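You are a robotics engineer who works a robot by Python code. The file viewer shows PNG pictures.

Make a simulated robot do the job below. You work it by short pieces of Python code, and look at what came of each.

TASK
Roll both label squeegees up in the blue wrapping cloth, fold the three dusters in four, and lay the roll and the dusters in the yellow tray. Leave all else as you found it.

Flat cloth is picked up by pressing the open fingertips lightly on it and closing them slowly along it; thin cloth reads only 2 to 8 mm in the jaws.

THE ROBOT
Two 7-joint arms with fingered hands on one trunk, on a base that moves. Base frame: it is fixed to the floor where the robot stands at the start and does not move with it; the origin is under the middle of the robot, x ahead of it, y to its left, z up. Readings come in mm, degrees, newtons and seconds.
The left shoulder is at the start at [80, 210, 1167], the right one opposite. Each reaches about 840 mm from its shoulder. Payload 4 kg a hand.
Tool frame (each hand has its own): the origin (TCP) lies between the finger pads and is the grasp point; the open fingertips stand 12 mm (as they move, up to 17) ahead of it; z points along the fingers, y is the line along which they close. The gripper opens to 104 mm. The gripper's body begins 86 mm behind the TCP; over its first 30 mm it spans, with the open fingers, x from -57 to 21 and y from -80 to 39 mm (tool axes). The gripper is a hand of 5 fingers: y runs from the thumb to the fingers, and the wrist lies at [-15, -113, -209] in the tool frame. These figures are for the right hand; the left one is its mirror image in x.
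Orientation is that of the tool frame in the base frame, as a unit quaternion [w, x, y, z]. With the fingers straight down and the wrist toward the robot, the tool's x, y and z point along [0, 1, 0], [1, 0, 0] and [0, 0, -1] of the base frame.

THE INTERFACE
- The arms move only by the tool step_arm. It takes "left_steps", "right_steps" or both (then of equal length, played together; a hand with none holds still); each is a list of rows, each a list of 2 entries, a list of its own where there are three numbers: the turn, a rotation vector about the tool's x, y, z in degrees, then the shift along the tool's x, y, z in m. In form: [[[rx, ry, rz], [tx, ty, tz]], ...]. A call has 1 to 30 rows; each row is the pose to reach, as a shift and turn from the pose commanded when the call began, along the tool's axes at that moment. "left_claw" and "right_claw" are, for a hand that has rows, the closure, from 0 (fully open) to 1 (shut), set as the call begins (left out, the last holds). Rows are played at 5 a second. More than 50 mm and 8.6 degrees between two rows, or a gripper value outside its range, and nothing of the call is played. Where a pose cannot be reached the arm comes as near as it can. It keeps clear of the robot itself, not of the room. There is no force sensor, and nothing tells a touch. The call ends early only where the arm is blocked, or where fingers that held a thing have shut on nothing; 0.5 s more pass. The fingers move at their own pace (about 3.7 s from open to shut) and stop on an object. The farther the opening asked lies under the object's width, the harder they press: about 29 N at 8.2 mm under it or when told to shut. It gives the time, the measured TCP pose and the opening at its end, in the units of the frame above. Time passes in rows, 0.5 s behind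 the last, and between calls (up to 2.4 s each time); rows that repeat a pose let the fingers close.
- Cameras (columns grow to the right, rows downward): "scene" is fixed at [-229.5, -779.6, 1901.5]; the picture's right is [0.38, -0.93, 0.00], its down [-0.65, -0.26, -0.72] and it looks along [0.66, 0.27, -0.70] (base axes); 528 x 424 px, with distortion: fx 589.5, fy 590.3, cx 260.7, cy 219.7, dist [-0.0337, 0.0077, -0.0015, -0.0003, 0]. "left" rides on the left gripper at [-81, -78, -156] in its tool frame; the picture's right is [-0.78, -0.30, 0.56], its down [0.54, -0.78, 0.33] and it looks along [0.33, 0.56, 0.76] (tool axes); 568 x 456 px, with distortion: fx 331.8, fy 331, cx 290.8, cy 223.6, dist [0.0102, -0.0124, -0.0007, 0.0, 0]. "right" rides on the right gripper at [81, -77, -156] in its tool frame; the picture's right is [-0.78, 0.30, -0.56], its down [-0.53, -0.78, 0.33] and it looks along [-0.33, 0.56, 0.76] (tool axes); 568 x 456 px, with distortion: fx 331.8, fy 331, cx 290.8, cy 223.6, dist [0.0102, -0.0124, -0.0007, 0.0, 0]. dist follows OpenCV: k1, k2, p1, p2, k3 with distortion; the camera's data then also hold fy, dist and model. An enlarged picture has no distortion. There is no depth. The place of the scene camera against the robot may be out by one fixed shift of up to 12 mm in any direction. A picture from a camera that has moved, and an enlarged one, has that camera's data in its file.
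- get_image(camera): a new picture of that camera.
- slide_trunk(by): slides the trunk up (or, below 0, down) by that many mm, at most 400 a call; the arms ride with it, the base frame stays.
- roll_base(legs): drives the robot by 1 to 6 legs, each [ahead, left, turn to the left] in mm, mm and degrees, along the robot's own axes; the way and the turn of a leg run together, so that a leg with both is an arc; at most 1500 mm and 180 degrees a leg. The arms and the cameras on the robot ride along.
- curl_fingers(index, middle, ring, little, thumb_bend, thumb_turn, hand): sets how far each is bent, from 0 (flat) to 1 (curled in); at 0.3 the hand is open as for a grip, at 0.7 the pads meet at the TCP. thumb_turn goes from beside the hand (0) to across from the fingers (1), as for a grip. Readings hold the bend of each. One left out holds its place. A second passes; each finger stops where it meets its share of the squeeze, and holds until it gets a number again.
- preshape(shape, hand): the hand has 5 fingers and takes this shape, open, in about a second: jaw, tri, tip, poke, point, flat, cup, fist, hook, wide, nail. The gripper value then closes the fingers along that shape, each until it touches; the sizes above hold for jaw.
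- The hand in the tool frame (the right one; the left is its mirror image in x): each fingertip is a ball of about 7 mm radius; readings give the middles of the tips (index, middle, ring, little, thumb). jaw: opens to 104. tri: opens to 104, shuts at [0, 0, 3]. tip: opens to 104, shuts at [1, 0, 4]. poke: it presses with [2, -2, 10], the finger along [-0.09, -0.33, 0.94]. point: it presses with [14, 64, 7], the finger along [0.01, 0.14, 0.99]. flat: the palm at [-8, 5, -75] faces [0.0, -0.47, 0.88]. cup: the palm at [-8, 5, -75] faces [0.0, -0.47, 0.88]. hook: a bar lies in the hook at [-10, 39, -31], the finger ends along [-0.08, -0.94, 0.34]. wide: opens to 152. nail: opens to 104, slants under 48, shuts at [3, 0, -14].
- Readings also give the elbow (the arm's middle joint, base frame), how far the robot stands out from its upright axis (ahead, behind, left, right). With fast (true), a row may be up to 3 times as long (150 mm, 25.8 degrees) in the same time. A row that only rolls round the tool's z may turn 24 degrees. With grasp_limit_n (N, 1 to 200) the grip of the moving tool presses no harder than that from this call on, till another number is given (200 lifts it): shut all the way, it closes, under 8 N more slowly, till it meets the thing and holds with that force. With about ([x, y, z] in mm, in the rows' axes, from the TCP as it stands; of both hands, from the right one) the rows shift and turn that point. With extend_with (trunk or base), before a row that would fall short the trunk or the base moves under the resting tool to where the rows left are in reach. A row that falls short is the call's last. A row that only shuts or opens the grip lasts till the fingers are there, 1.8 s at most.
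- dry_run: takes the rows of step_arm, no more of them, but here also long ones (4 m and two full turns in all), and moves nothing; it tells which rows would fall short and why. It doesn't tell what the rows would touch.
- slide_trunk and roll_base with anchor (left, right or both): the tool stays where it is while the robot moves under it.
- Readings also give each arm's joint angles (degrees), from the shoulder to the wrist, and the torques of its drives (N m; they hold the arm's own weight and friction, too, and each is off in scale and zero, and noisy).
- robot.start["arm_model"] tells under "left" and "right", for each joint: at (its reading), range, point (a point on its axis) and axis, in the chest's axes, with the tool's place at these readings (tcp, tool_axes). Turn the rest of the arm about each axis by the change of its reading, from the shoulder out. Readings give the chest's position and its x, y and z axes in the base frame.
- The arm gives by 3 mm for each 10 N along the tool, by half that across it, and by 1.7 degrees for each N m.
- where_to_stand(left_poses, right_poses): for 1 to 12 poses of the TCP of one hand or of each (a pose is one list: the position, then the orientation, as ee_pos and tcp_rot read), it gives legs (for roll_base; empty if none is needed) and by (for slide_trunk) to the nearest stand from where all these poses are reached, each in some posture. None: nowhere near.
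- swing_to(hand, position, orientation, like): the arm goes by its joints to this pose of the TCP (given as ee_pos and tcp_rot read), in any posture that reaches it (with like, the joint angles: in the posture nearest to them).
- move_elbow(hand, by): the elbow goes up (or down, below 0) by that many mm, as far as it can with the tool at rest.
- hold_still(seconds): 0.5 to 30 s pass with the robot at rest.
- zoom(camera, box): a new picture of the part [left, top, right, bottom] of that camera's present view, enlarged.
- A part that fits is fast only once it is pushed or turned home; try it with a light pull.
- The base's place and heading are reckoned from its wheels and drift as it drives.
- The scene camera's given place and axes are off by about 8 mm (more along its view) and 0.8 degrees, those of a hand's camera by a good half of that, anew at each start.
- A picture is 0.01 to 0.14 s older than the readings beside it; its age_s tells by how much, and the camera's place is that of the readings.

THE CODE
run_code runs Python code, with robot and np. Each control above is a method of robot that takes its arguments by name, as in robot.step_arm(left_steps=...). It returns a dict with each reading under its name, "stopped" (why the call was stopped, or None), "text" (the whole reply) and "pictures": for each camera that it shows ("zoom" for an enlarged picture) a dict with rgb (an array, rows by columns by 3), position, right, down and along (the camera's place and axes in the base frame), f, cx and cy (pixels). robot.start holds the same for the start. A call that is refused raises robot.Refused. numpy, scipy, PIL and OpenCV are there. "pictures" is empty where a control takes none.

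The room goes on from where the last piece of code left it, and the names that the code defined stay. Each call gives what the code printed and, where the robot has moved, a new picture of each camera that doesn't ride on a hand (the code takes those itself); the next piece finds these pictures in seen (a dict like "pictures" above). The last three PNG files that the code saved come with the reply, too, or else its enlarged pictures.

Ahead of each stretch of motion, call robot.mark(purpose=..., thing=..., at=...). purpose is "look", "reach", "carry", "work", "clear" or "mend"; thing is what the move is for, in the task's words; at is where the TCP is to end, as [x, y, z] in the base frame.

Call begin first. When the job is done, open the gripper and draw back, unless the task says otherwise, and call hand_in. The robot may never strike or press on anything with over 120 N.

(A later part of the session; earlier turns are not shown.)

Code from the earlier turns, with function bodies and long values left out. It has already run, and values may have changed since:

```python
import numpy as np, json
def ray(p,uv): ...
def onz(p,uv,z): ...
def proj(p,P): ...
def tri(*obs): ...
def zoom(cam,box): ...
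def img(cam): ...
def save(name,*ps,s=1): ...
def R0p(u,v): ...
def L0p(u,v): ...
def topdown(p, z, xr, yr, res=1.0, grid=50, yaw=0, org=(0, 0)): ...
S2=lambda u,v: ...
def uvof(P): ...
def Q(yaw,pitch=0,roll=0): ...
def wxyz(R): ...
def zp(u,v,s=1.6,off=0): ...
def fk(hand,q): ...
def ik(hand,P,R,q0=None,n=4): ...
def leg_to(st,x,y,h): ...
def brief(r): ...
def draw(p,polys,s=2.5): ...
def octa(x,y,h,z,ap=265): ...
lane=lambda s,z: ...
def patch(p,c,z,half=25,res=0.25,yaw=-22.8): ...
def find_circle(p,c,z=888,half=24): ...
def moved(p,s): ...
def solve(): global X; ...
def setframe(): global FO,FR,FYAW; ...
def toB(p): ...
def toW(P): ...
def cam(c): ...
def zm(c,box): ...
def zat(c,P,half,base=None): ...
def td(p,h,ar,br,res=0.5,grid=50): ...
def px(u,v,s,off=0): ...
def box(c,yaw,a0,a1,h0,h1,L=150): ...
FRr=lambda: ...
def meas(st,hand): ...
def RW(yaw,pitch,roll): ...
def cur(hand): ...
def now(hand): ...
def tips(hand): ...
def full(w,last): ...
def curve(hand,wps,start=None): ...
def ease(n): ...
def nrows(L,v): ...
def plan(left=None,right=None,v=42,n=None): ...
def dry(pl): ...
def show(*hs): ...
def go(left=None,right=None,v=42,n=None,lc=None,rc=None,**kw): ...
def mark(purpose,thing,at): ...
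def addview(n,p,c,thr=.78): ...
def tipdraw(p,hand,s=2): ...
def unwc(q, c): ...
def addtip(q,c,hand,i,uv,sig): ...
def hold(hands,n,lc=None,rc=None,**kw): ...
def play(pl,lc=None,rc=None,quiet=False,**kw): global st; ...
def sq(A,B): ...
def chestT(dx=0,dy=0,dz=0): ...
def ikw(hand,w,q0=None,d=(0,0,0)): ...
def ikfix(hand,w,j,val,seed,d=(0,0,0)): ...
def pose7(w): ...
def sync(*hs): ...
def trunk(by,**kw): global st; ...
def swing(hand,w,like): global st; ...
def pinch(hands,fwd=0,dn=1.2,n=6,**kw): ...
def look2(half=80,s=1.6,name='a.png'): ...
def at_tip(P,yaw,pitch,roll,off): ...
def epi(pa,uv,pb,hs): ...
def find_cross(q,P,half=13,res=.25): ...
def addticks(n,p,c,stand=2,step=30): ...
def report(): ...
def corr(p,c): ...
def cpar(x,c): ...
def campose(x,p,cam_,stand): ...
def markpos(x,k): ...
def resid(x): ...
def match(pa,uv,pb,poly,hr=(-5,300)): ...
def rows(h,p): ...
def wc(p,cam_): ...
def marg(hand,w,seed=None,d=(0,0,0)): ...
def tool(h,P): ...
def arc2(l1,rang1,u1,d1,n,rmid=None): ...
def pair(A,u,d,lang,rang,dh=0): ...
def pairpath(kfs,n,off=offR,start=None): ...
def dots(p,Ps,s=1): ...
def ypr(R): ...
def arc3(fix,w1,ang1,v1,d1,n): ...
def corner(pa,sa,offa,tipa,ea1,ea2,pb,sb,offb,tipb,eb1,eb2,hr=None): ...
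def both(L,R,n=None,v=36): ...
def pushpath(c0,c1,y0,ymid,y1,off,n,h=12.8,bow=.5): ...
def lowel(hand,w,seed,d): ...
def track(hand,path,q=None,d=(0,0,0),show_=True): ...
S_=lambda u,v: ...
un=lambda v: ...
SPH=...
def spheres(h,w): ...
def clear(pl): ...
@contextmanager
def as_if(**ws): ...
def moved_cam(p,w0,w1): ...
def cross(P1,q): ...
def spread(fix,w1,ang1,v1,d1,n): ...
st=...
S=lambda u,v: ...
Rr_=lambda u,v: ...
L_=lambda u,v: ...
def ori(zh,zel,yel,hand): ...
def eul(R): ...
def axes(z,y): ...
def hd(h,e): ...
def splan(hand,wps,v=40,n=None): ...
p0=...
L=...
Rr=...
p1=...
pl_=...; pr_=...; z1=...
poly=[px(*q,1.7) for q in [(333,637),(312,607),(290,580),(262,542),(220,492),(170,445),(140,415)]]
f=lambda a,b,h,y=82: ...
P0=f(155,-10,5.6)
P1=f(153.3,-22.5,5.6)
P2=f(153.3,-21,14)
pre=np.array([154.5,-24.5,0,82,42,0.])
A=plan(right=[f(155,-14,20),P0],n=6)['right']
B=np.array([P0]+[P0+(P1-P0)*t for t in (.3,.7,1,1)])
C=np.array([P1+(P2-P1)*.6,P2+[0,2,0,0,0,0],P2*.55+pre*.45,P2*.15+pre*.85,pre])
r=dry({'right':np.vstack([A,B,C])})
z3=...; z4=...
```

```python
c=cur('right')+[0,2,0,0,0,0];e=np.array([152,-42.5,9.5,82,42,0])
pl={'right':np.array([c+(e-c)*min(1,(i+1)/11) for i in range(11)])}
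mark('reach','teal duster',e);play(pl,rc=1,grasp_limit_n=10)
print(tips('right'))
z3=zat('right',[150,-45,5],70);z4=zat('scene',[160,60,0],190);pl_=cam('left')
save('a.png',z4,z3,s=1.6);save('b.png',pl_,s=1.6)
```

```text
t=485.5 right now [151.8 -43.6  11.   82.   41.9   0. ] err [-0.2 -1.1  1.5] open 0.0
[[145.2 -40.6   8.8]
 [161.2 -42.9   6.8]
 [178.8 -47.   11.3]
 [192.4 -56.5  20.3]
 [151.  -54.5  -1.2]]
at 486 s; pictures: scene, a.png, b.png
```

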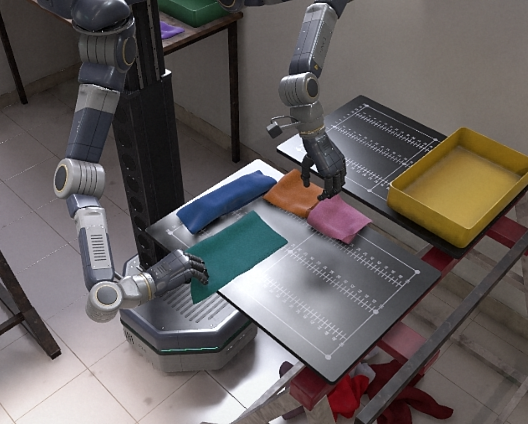

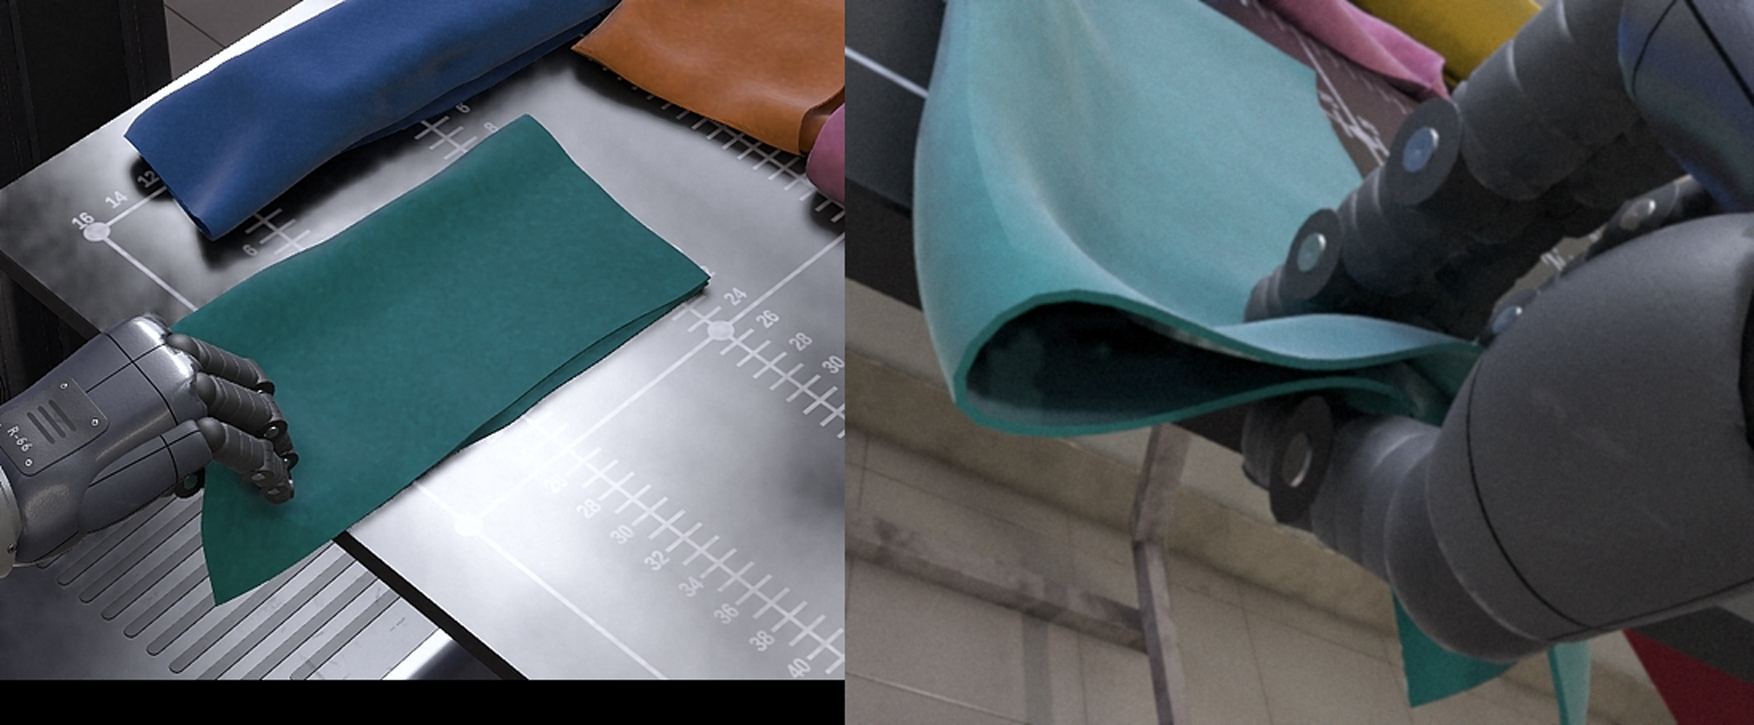

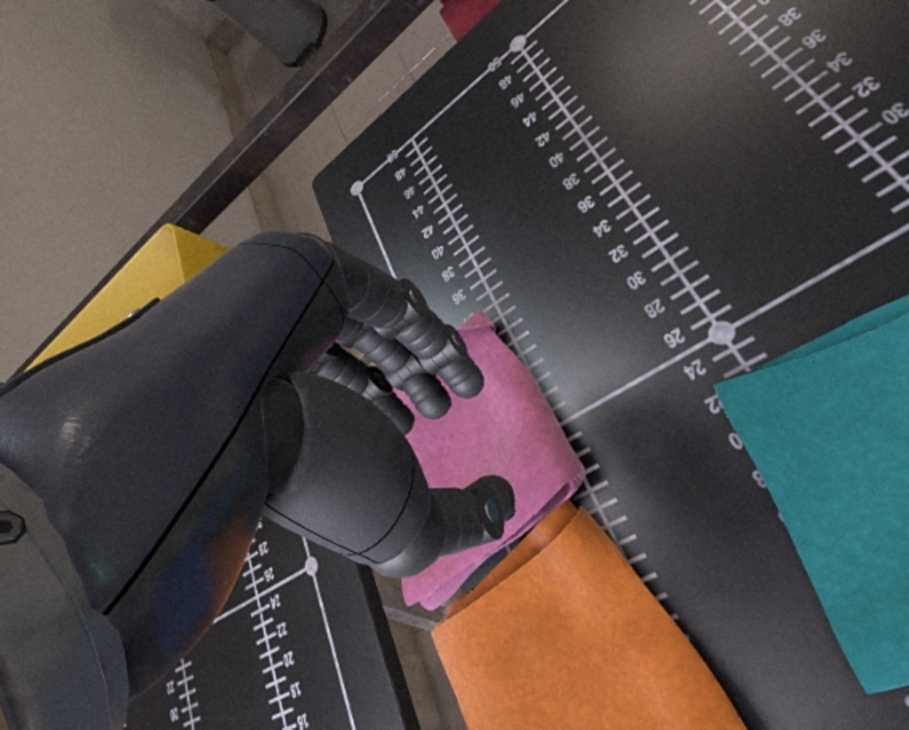

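```python
F=[np.round(onz(pl_,px(*q,1.6),2),1) for q in [(716,386),(790,540),(868,693)]];print(F)
print(tri((z4,px(710,278,1.6)),(pl_,px(716,386,1.6))),tri((z4,px(527,114,1.6)),(pl_,px(868,693,1.6))))
for q in [(345,530),(450,455),(175,328),(330,242)]: print(q,np.round(onz(z4,px(*q,1.6),4)))
print('corner',tri((z4,px(216,605,1.6)),(z3,px(1570,724,1.6,844.8))))
```

```text
[array([224.9, 176.9,   2. ]), array([150.1, 187.1,   2. ]), array([ 88.4, 193.6,   2. ])]
(array([225.5, 177.7,   2.9]), [1.1, 1.1]) (array([ 90.7, 193.8,   7. ]), [0.9, 0.9])
(345, 530) [217. -41.   4.]
(450, 455) [219.  19.   4.]
(175, 328) [ 77. -16.   4.]
(330, 242) [86. 70.  4.]
corner (array([196.7, -93.3,  -9.1]), [6.1, 6.1])
at 486 s; pictures: none, as the robot has not moved
```

```python
BH=[(-34,42),(-8,72),(35,90),(80,82),(118,56),(138,35),(146,24)]
pit=[36,24,8,-9,-24,-34,-39]
Wp=[[152+3*(i+1)/7,b,h,82+5*(i+1)/7,pit[i],0] for i,(b,h) in enumerate(BH)]
pl=plan(right=Wp,v=30)
r=dry(pl);print(len(pl['right']),'short' in r['text'],clear(pl));track('right',pl['right'][::2]);
if 'short' not in r['text'] and clear(pl).min()>12:
    mark('work','teal duster',pl['right'][-1]);play(pl)
    z1=zat('scene',[150,120,10],130);pr_=cam('right');pl_=cam('left')
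    save('a.png',z1,s=1.7);save('b.png',pl_,pr_,s=1.6)
```

```text
every row is in reach
right fingertips at the last pose, as now bent (base frame): [[711.0, -396.0, 904.0], [703.0, -412.0, 904.0], [699.0, -429.0, 906.0], [700.0, -446.0, 915.0], [697.0, -399.0, 915.0]]
18 False [267. 250. 229. 205. 184. 163. 144. 129. 116.  98.  80.  55.  28.  -6.
 -36. -51. -46. -40.]
right lowest elbow [-142. -138.  169.] last [  2. -62. 209.] [ 26.  51. -74.  83.  49. -98. -35.]
at 486 s; pictures: scene
```

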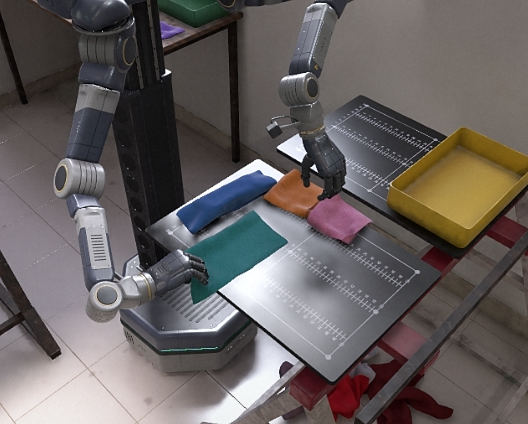

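```python
n=len(pl['right'])
pl['left']=np.vstack([plan(left=[[170,400,135,0,0,0]],n=11)['left']]+[[[170,400,135,0,0,0]]]*(n-11))
r=dry(pl);print('short' in r['text'],clear(pl))
if 'short' not in r['text'] and clear(pl).min()>12:
    mark('work','teal duster',pl['right'][-1]);play(pl)
    z1=zat('scene',[150,120,10],130);pr_=cam('right');pl_=cam('left')
    save('a.png',z1,s=1.7);save('b.png',pl_,pr_,s=1.6)
```

```text
every row is in reach
left fingertips at the last pose, as now bent (base frame): [[924.0, -532.0, 1012.0], [940.0, -539.0, 1013.0], [956.0, -545.0, 1017.0], [969.0, -552.0, 1029.0], [947.0, -491.0, 1015.0]]
right fingertips at the last pose, as now bent (base frame): [[711.0, -396.0, 904.0], [703.0, -412.0, 904.0], [699.0, -429.0, 906.0], [700.0, -446.0, 915.0], [697.0, -399.0, 915.0]]
False [271. 261. 252. 243. 236. 231. 226. 224. 223. 218. 211. 195. 176. 148.
 119.  96.  83.  77.]
t=490.5 right now [153.6 146.1  23.7  87.  -39.    0.2] err [-1.4  0.1 -0.3] open 1.0
t=490.5 left now [171.4 398.1 134.    0.2   0.    0.4] err [ 1.4 -1.9 -1. ] open 33.8
at 490 s; pictures: scene, a.png, b.png
```

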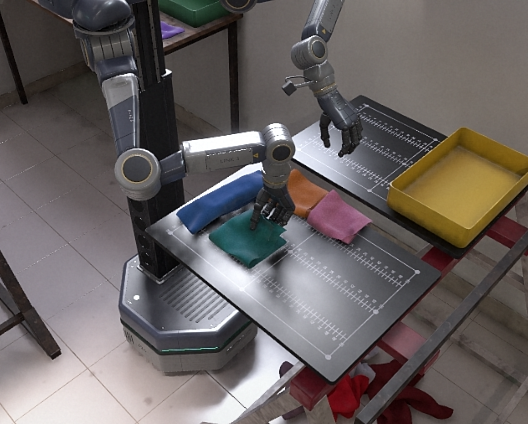

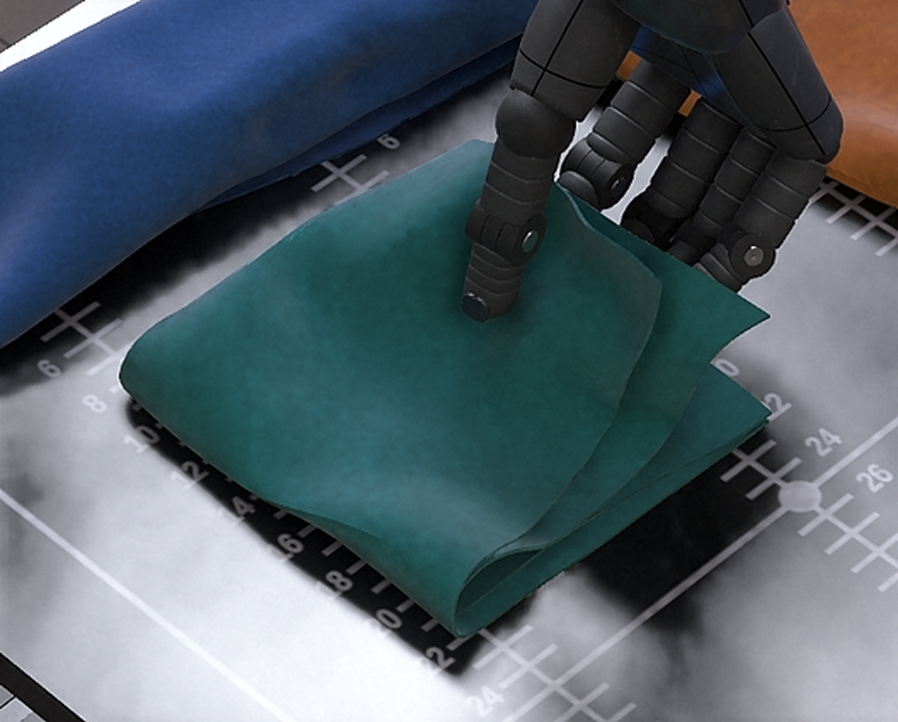

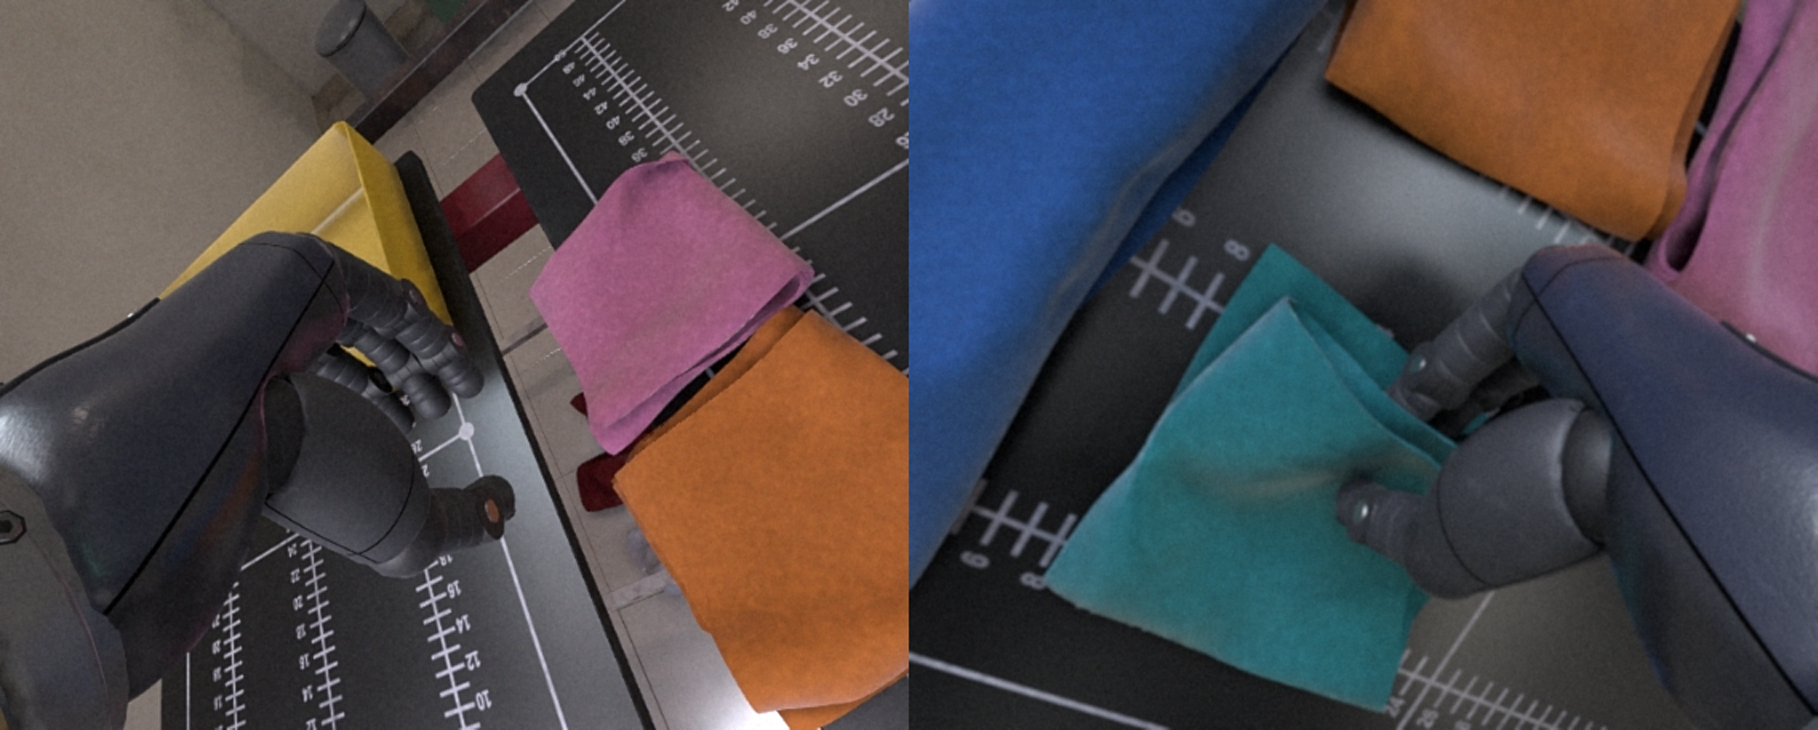

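```python
print('top near',tri((z1,px(475,140,1.7)),(pr_,px(1288,298,1.6,909))))
print('low near',np.round(onz(pr_,px(1272,244,1.6,909),5)))
print('spine near',tri((z1,px(120,378,1.7)),(pr_,px(1046,583,1.6,909))))
print('spine far',tri((z1,px(457,625,1.7)),(pr_,px(1385,708,1.6,909))))
for q,hs in [((770,413),(2,)),((770,316),(25,35,45)),((660,285),(45,55,65))]: print(q,[np.round(onz(z1,px(*q,1.7),h)) for h in hs])
print(tips('right'))
```

```text
top near (array([100.3, 177.6,  28.1]), [0.9, 0.9])
low near [ 89. 188.   5.]
spine near (array([83.8, 50.3,  7.4]), [0.2, 0.2])
spine far (array([223.8,  50.2,  12.1]), [1.0, 1.0])
(770, 413) [array([223., 177.,   2.])]
(770, 316) [array([211., 188.,  25.]), array([218., 181.,  35.]), array([224., 173.,  45.])]
(660, 285) [array([194., 160.,  45.]), array([200., 153.,  55.]), array([207., 145.,  65.])]
[[147.4 143.6  21.7]
 [163.2 141.8  22.2]
 [180.8 145.1  23.3]
 [196.  152.   32. ]
 [152.7 131.8  31.5]]
at 490 s; pictures: none, as the robot has not moved
```

```python
BHP=[(147,25,-39),(149,26,-38),(156,28,-35),(168,31,-30),(181,36,-24),(193,46,-18),(198,64,-13),(190,86,-8),(168,104,-3),(136,115,0),(100,118,0),(70,118,0),(56,118,0)]
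p1={'right':np.array([[155+max(0,i-7)*6,b,h,87,p,0] for i,(b,h,p) in enumerate(BHP)],float)}
r=dry(p1);print('short' in r['text'],clear(p1))
mark('clear','teal duster',p1['right'][-1]);play(p1,rc=.55)
z1=zat('scene',[150,140,10],150);pr_=cam('right')
save('a.png',z1,s=1.7);save('b.png',pr_,s=1.6)
```

```text
every row is in reach
right fingertips at the last pose, as now bent (base frame): [[617.0, -394.0, 997.0], [609.0, -408.0, 997.0], [604.0, -424.0, 1000.0], [599.0, -438.0, 1012.0], [601.0, -393.0, 997.0]]
False [ 76.  77.  80.  87.  96. 106. 111. 122. 139. 159. 188. 214. 228.]
t=493.5 right now [184.6  55.8 117.9  87.2  -0.    0.2] err [-0.4 -0.2 -0.1] open 47.4
at 494 s; pictures: scene, a.png, b.png
```

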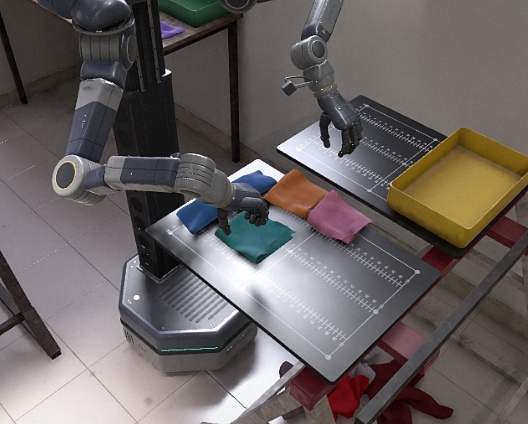

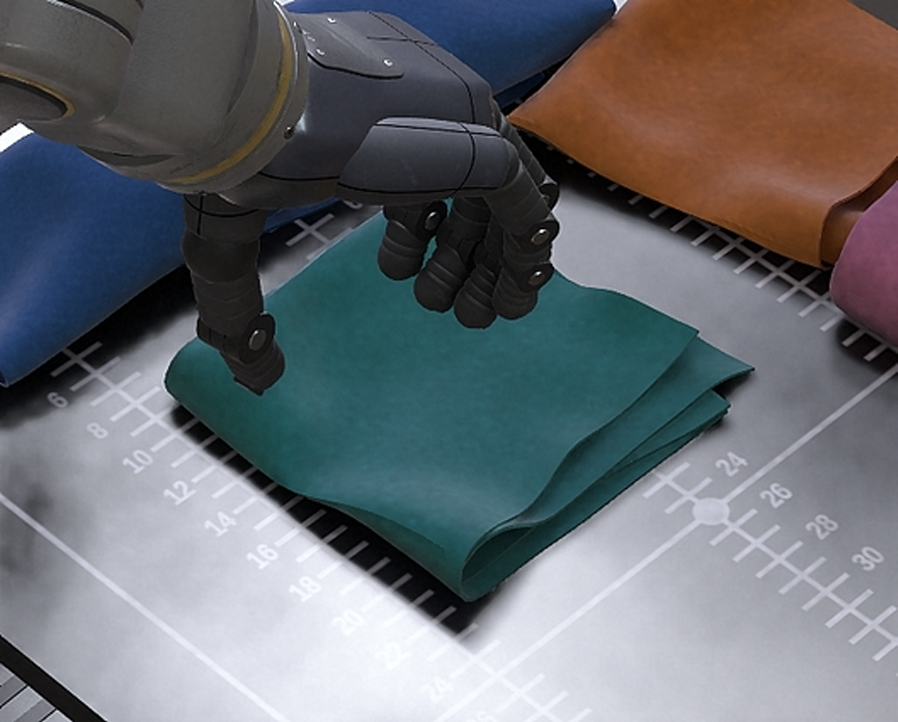

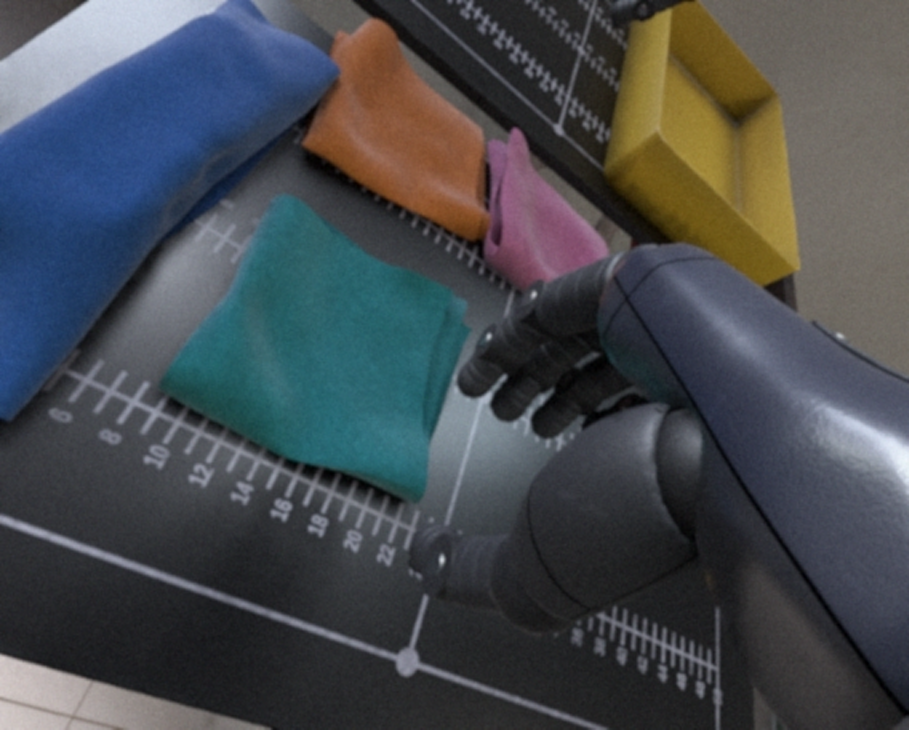

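```python
z3=zat('right',[160,150,10],110);z4=zat('scene',[205,180,10],50)
save('a.png',z4,z3,s=1.6)
print('third',tri((z1,px(754,370,1.7)),(pr_,px(467,301,1.6))))
print('low',tri((z1,px(728,408,1.7)),(pr_,px(471,329,1.6))))
print('top',tri((z1,px(698,330,1.7)),(pr_,px(446,303,1.6))))
print('spine',tri((z1,px(466,597,1.7)),(pr_,px(420,500,1.6))),tri((z1,px(166,380,1.7)),(pr_,px(162,384,1.6))))
print(np.round(onz(pr_,px(280,195,1.6),12)))
```

```text
third (array([215.8, 218.8,  -1.8]), [0.7, 0.7])
low (array([223.7, 196.7,   1.8]), [0.6, 0.6])
top (array([198.7, 204.7,   9. ]), [5.9, 5.9])
spine (array([223.9,  72.6,   6.8]), [0.0, 0.0]) (array([85.4, 69.4,  7.9]), [0.5, 0.5])
[ 81. 194.  12.]
at 494 s; pictures: a.png
```

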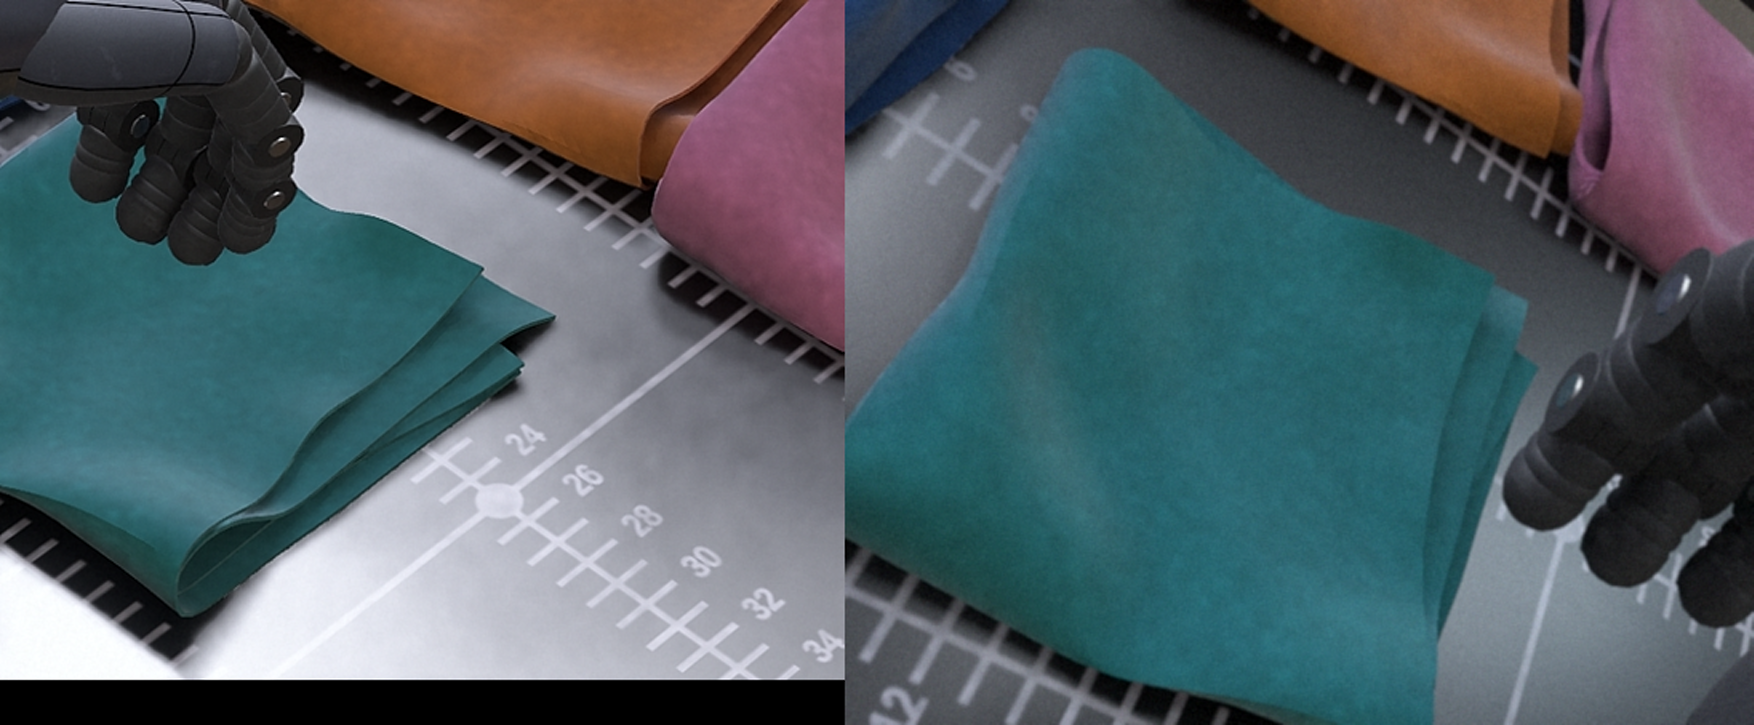

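```python
zs=zat('scene',[25,175,15],170);zr=zat('right',[30,170,15],150);zt=zat('scene',[424,632,30],230)
save('a.png',zs,zr,s=1.6);save('b.png',zt,s=1.9)
save('c.png',td(zs,20,(-60,130),(10,340),.4,20),td(zr,20,(-60,130),(10,340),.4,20))
```

```text
at 494 s; pictures: a.png, b.png, c.png
```

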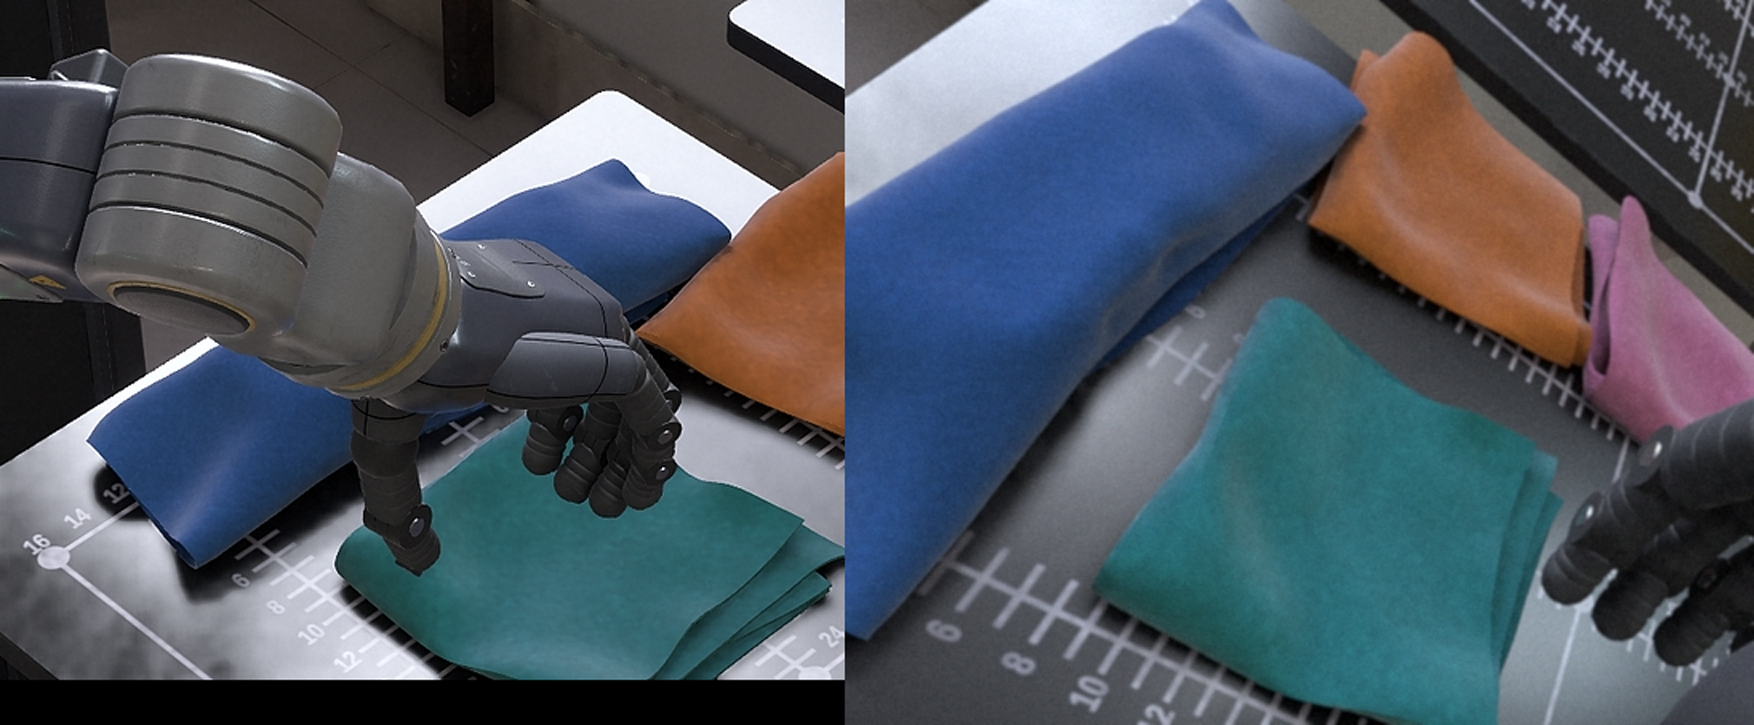

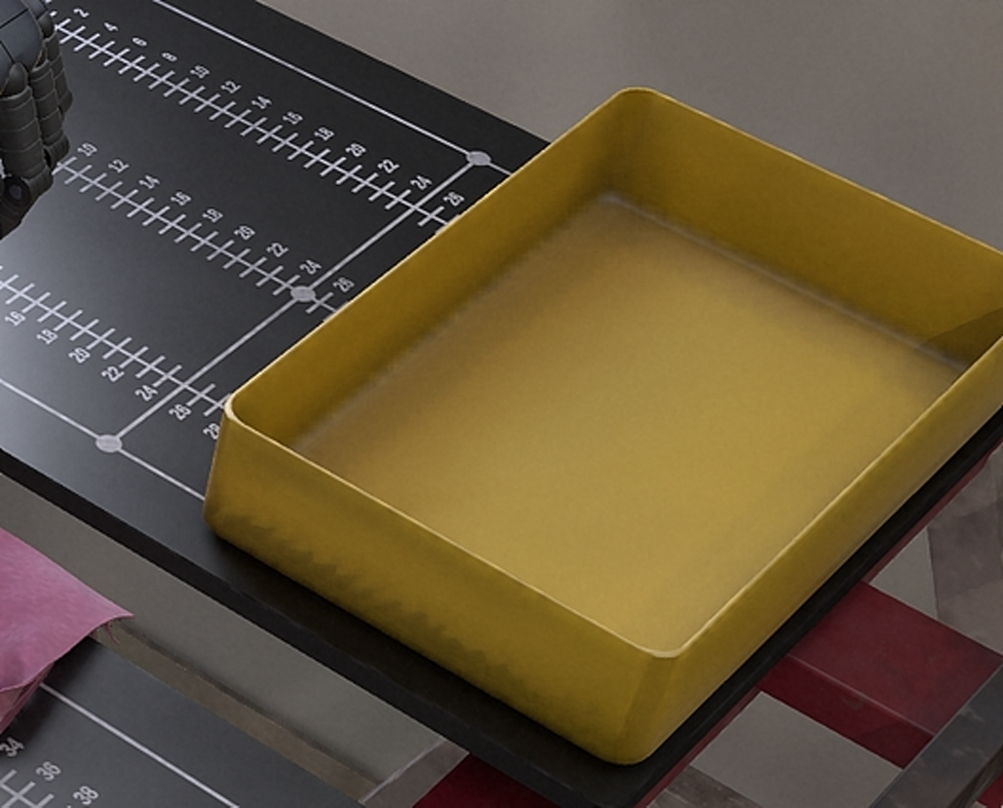

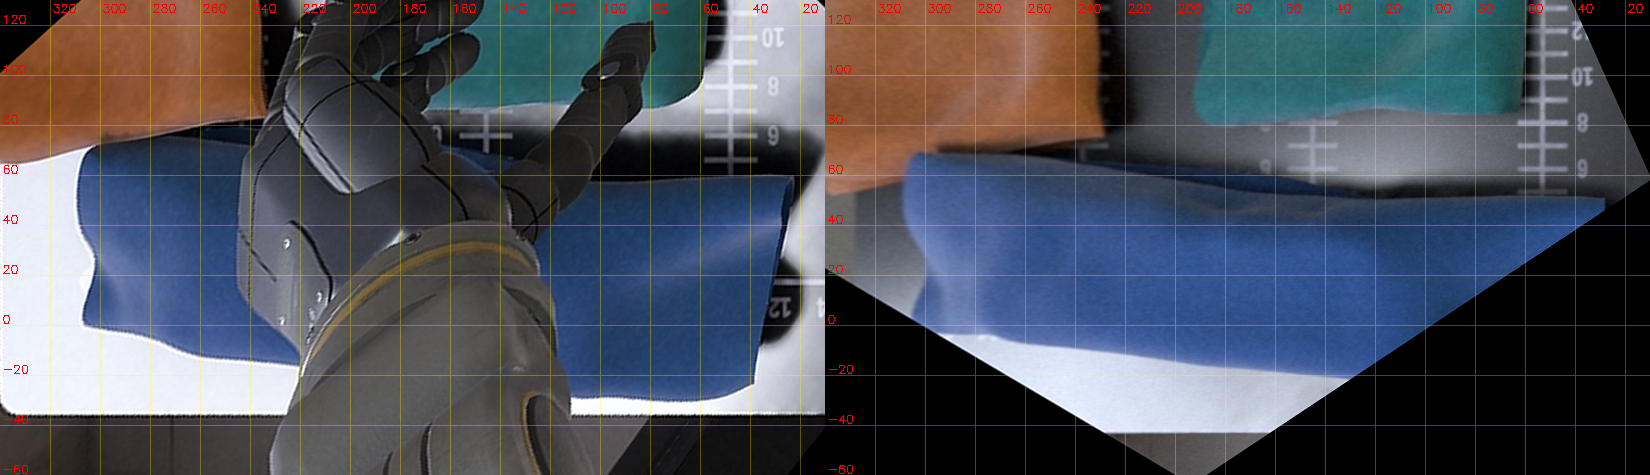

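```python
for nm,q,h in [('rim near1',(262,372),68),('rim near2',(600,107),68),('rim right1',(262,437),68),('rim right2',(620,640),68),('rim far1',(700,632),68),('rim far2',(1000,338),68),('rim left1',(680,101),68),('rim left2',(1000,253),68),
  ('base right1',(230,544),-2),('base right2',(600,758),-2),('base far',(700,715),-2),('base far2',(1000,418),-2),('floor near1',(310,443),2),('floor near2',(580,213),2),('floor left1',(650,212),2),('floor left2',(940,355),2)]:
    print(nm,np.round(onz(zt,px(*q,1.9),h)))
print(SPH)
for w in ([18,172,12.5,-4,0,0],[356,632,22,0,0,0],[356,632,22,0,-10,0],[480,632,110,0,0,0],[480,632,110,0,10,0],[405,705,35,0,15,0],[405,550,35,0,15,0],[510,705,160,0,30,0]): print(w,marg('left',np.array(w,float)))
```

```text
rim near1 [310. 489.  68.]
rim near2 [310. 779.  68.]
rim right1 [336. 452.  68.]
rim right2 [516. 451.  68.]
rim far1 [537. 479.  68.]
rim far2 [536. 749.  68.]
rim left1 [336. 812.  68.]
rim left2 [506. 809.  68.]
base right1 [331. 455.  -2.]
base right2 [523. 456.  -2.]
base far [540. 509.  -2.]
base far2 [540. 789.  -2.]
floor near1 [318. 535.   2.]
floor near2 [314. 783.   2.]
floor left1 [339. 809.   2.]
floor left2 [499. 808.   2.]
[([-15, 0, -2], 24), ([-12, 28, -28], 26), ([-35, 25, -35], 24), ([-12, 22, -65], 30), ([0, -32, -35], 16), ([0, -42, -70], 22), ([-15, -18, -100], 38), ([-15, -65, -150], 42), ([-15, -113, -209], 52), ([81, -77, -160], 28), ([45, -80, -165], 18)]
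[18, 172, 12.5, -4, 0, 0] (22, array([  -8.,   63., -109.,  101.,   24.,  -93.,  112.]), array([ 40., 460., 267.]))
[356, 632, 22, 0, 0, 0] (32, array([  40.,   81., -115.,   47.,   96.,  -29.,    6.]), array([-27., 681., 359.]))
[356, 632, 22, 0, -10, 0] (31, array([ 34.,  75., -94.,  33.,  87., -48.,  -3.]), array([-10., 653., 323.]))
[480, 632, 110, 0, 0, 0] (-25, array([ 15.,  82., -91.,   2., 104., -44., -22.]), array([ 47., 574., 359.]))
[480, 632, 110, 0, 10, 0] (0, array([ 16.,  80., -76.,   2.,  97., -36., -29.]), array([ 42., 578., 342.]))
[405, 705, 35, 0, 15, 0] (20, array([  38.,   79., -127.,   29.,  -17.,   16.,  127.]), array([-17., 670., 353.]))
[405, 550, 35, 0, 15, 0] (21, array([  32.,   83., -126.,   53.,   45.,  -13.,   72.]), array([  6., 648., 376.]))
[510, 705, 160, 0, 30, 0] (-7, array([  23.,   80., -121.,    2.,    2.,   26.,  112.]), array([ 29., 610., 355.]))
at 494 s; pictures: none, as the robot has not moved
```

```python
Lp=plan(left=[[90,290,115,-2,0,0],[22,180,75,-4,0,0],[17.5,174,45,-4,0,0]],v=40)['left']
pl={'left':Lp};r=dry(pl);print(len(Lp),'short' in r['text'],clear(pl));q,E=track('left',Lp[::2]);
print(toW(np.array(st['right_elbow'])),spheres('right',cur('right'))[0][[8,9]],spheres('left',Lp[-1])[0][[8,9]])
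```

```text
every row is in reach
left fingertips at the last pose, as now bent (base frame): [[769.0, -307.0, 922.0], [784.0, -314.0, 922.0], [799.0, -321.0, 926.0], [812.0, -330.0, 938.0], [794.0, -267.0, 924.0]]
11 False [224. 216. 205. 196. 181. 161. 145. 135. 131. 133. 135.]
left lowest elbow [ 66. 427. 362.] last [ 66. 427. 362.] [ -14.   81. -116.  105.   41.  -87.  124.]
[ -70.1 -157.2  219.4] [[194.1 -57.6 327. ]
 [100.1 -16.7 278. ]] [[-94.2 196.8 254. ]
 [-65.   98.6 205. ]]
at 494 s; pictures: scene
```

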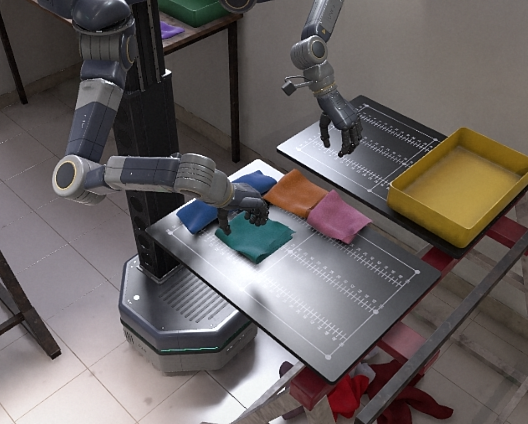

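```python
mark('reach','roll',Lp[-1]);play(pl,lc=.36)
print(tips('left'))
pl_=cam('left');z3=zat('right',[20,175,20],90)
save('a.png',pl_,z3,s=1.6)
```

```text
t=496.9 left now [ 19.5 171.8  43.3  -4.    0.2   0.3] err [ 2.  -2.2 -1.7] open 64.6
[[ 59.  163.7  39.6]
 [ 60.  180.   40.5]
 [ 62.2 197.2  42.4]
 [ 62.4 211.2  55.9]
 [-21.8 174.1  39.5]]
at 497 s; pictures: scene, a.png
```

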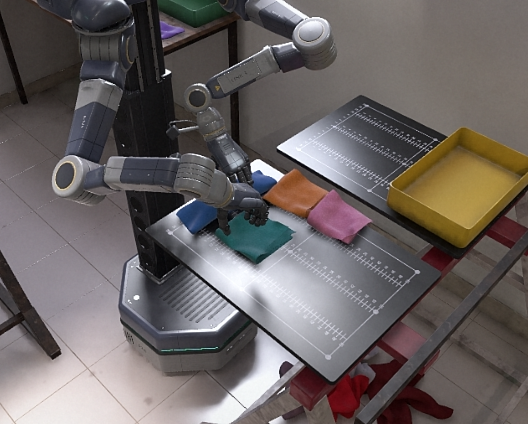

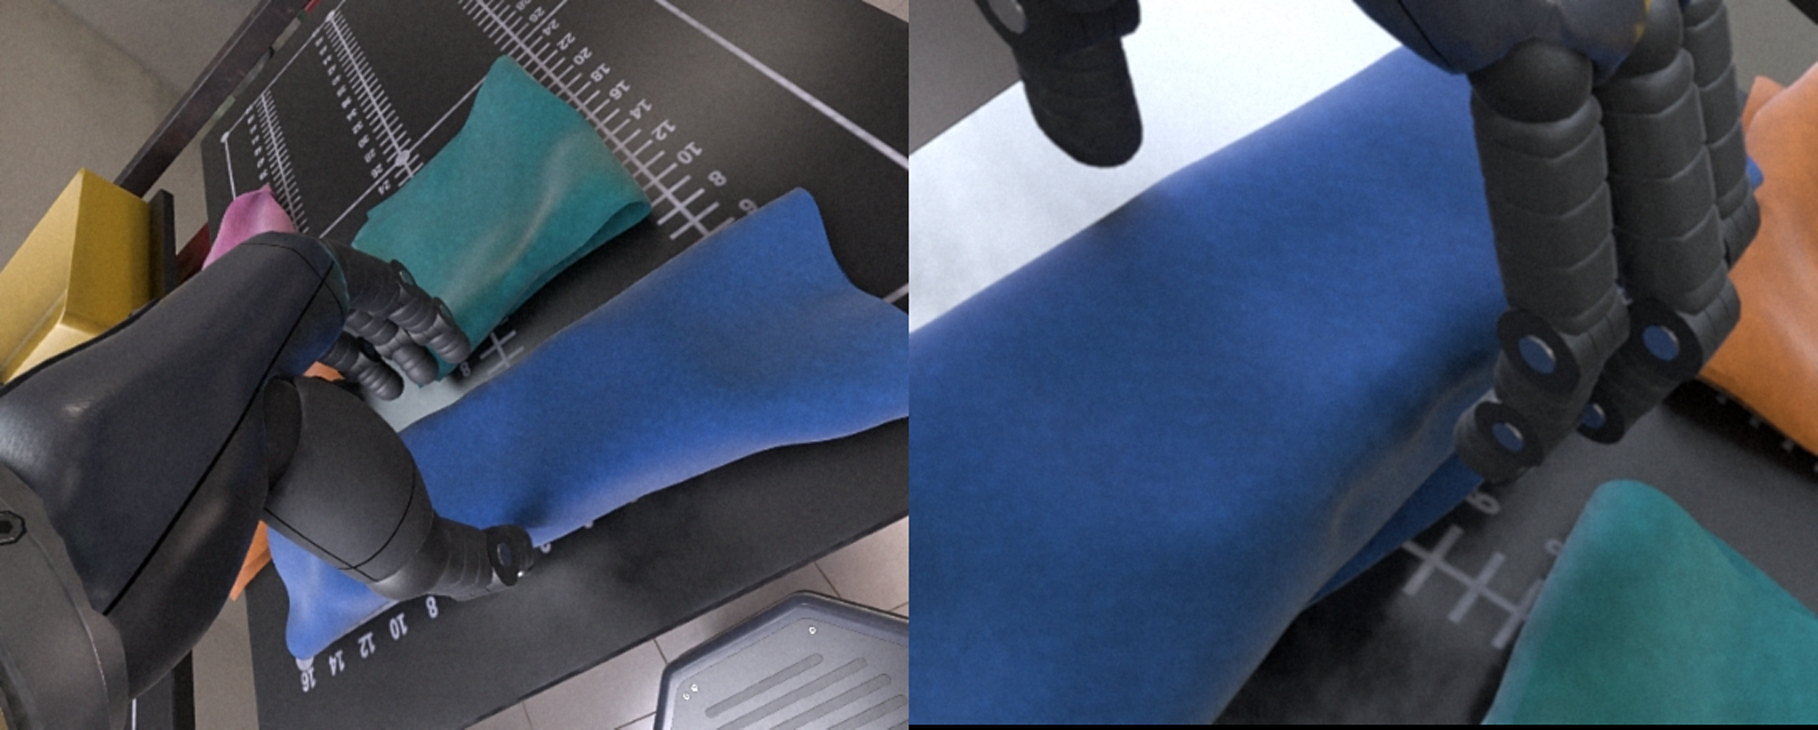

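```python
w=[17,174,14.2,-4,0,0]
mark('reach','roll',w);go(left=[w],n=4)
hold(['left'],7,lc=.72,grasp_limit_n=6)
print(tips('left'))
pl_=cam('left');z3=zat('right',[20,175,20],90)
save('a.png',pl_,z3,s=1.6)
```

```text
t=498.1 left now [ 19.4 172.5  12.2  -4.    0.2   0.2] err [ 2.4 -1.5 -2. ] open 64.6
t=500.3 left now [ 19.4 172.7  13.1  -4.    0.2   0.3] err [ 2.4 -1.3 -1.1] open 43.4
[[ 46.9 165.1   9.3]
 [ 47.8 181.5   9.7]
 [ 48.3 197.3  13.6]
 [ 47.5 212.9  26.5]
 [-11.3 174.6   9.8]]
at 500 s; pictures: scene, a.png
```

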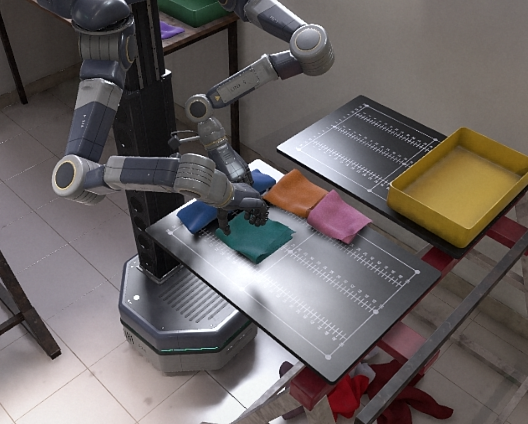

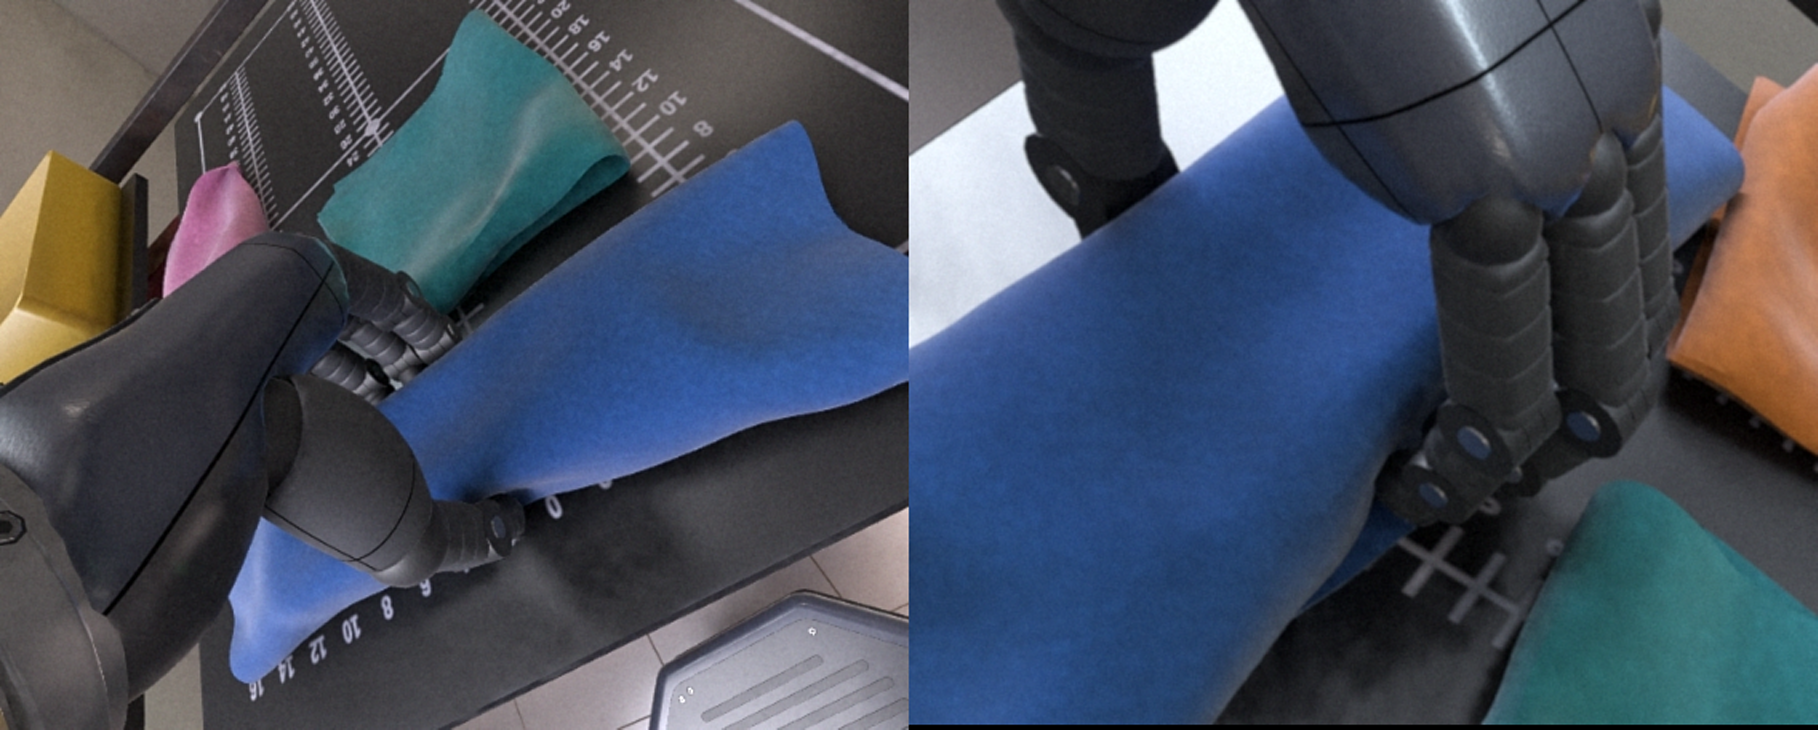

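```python
W1=[[17,174,40,-4,0,0],[20,180,110,-4,0,0]]
mark('carry','roll',W1[-1]);go(left=W1,v=20)
print(tips('left'))
pl_=cam('left');pr_=cam('right')
save('a.png',pl_,pr_,s=1.6);save('b.png',zat('scene',[25,180,90],200),s=1.7)
```

```text
t=502.2 left now [ 22.3 178.  107.8  -4.    0.2   0.3] err [ 2.3 -2.  -2.2] open 41.3
[[ 49.9 170.3 104. ]
 [ 48.7 187.3 103.3]
 [ 50.1 203.  108.5]
 [ 50.6 218.1 119.4]
 [ -6.8 179.3 105.1]]
at 504 s; pictures: scene, a.png, b.png
```

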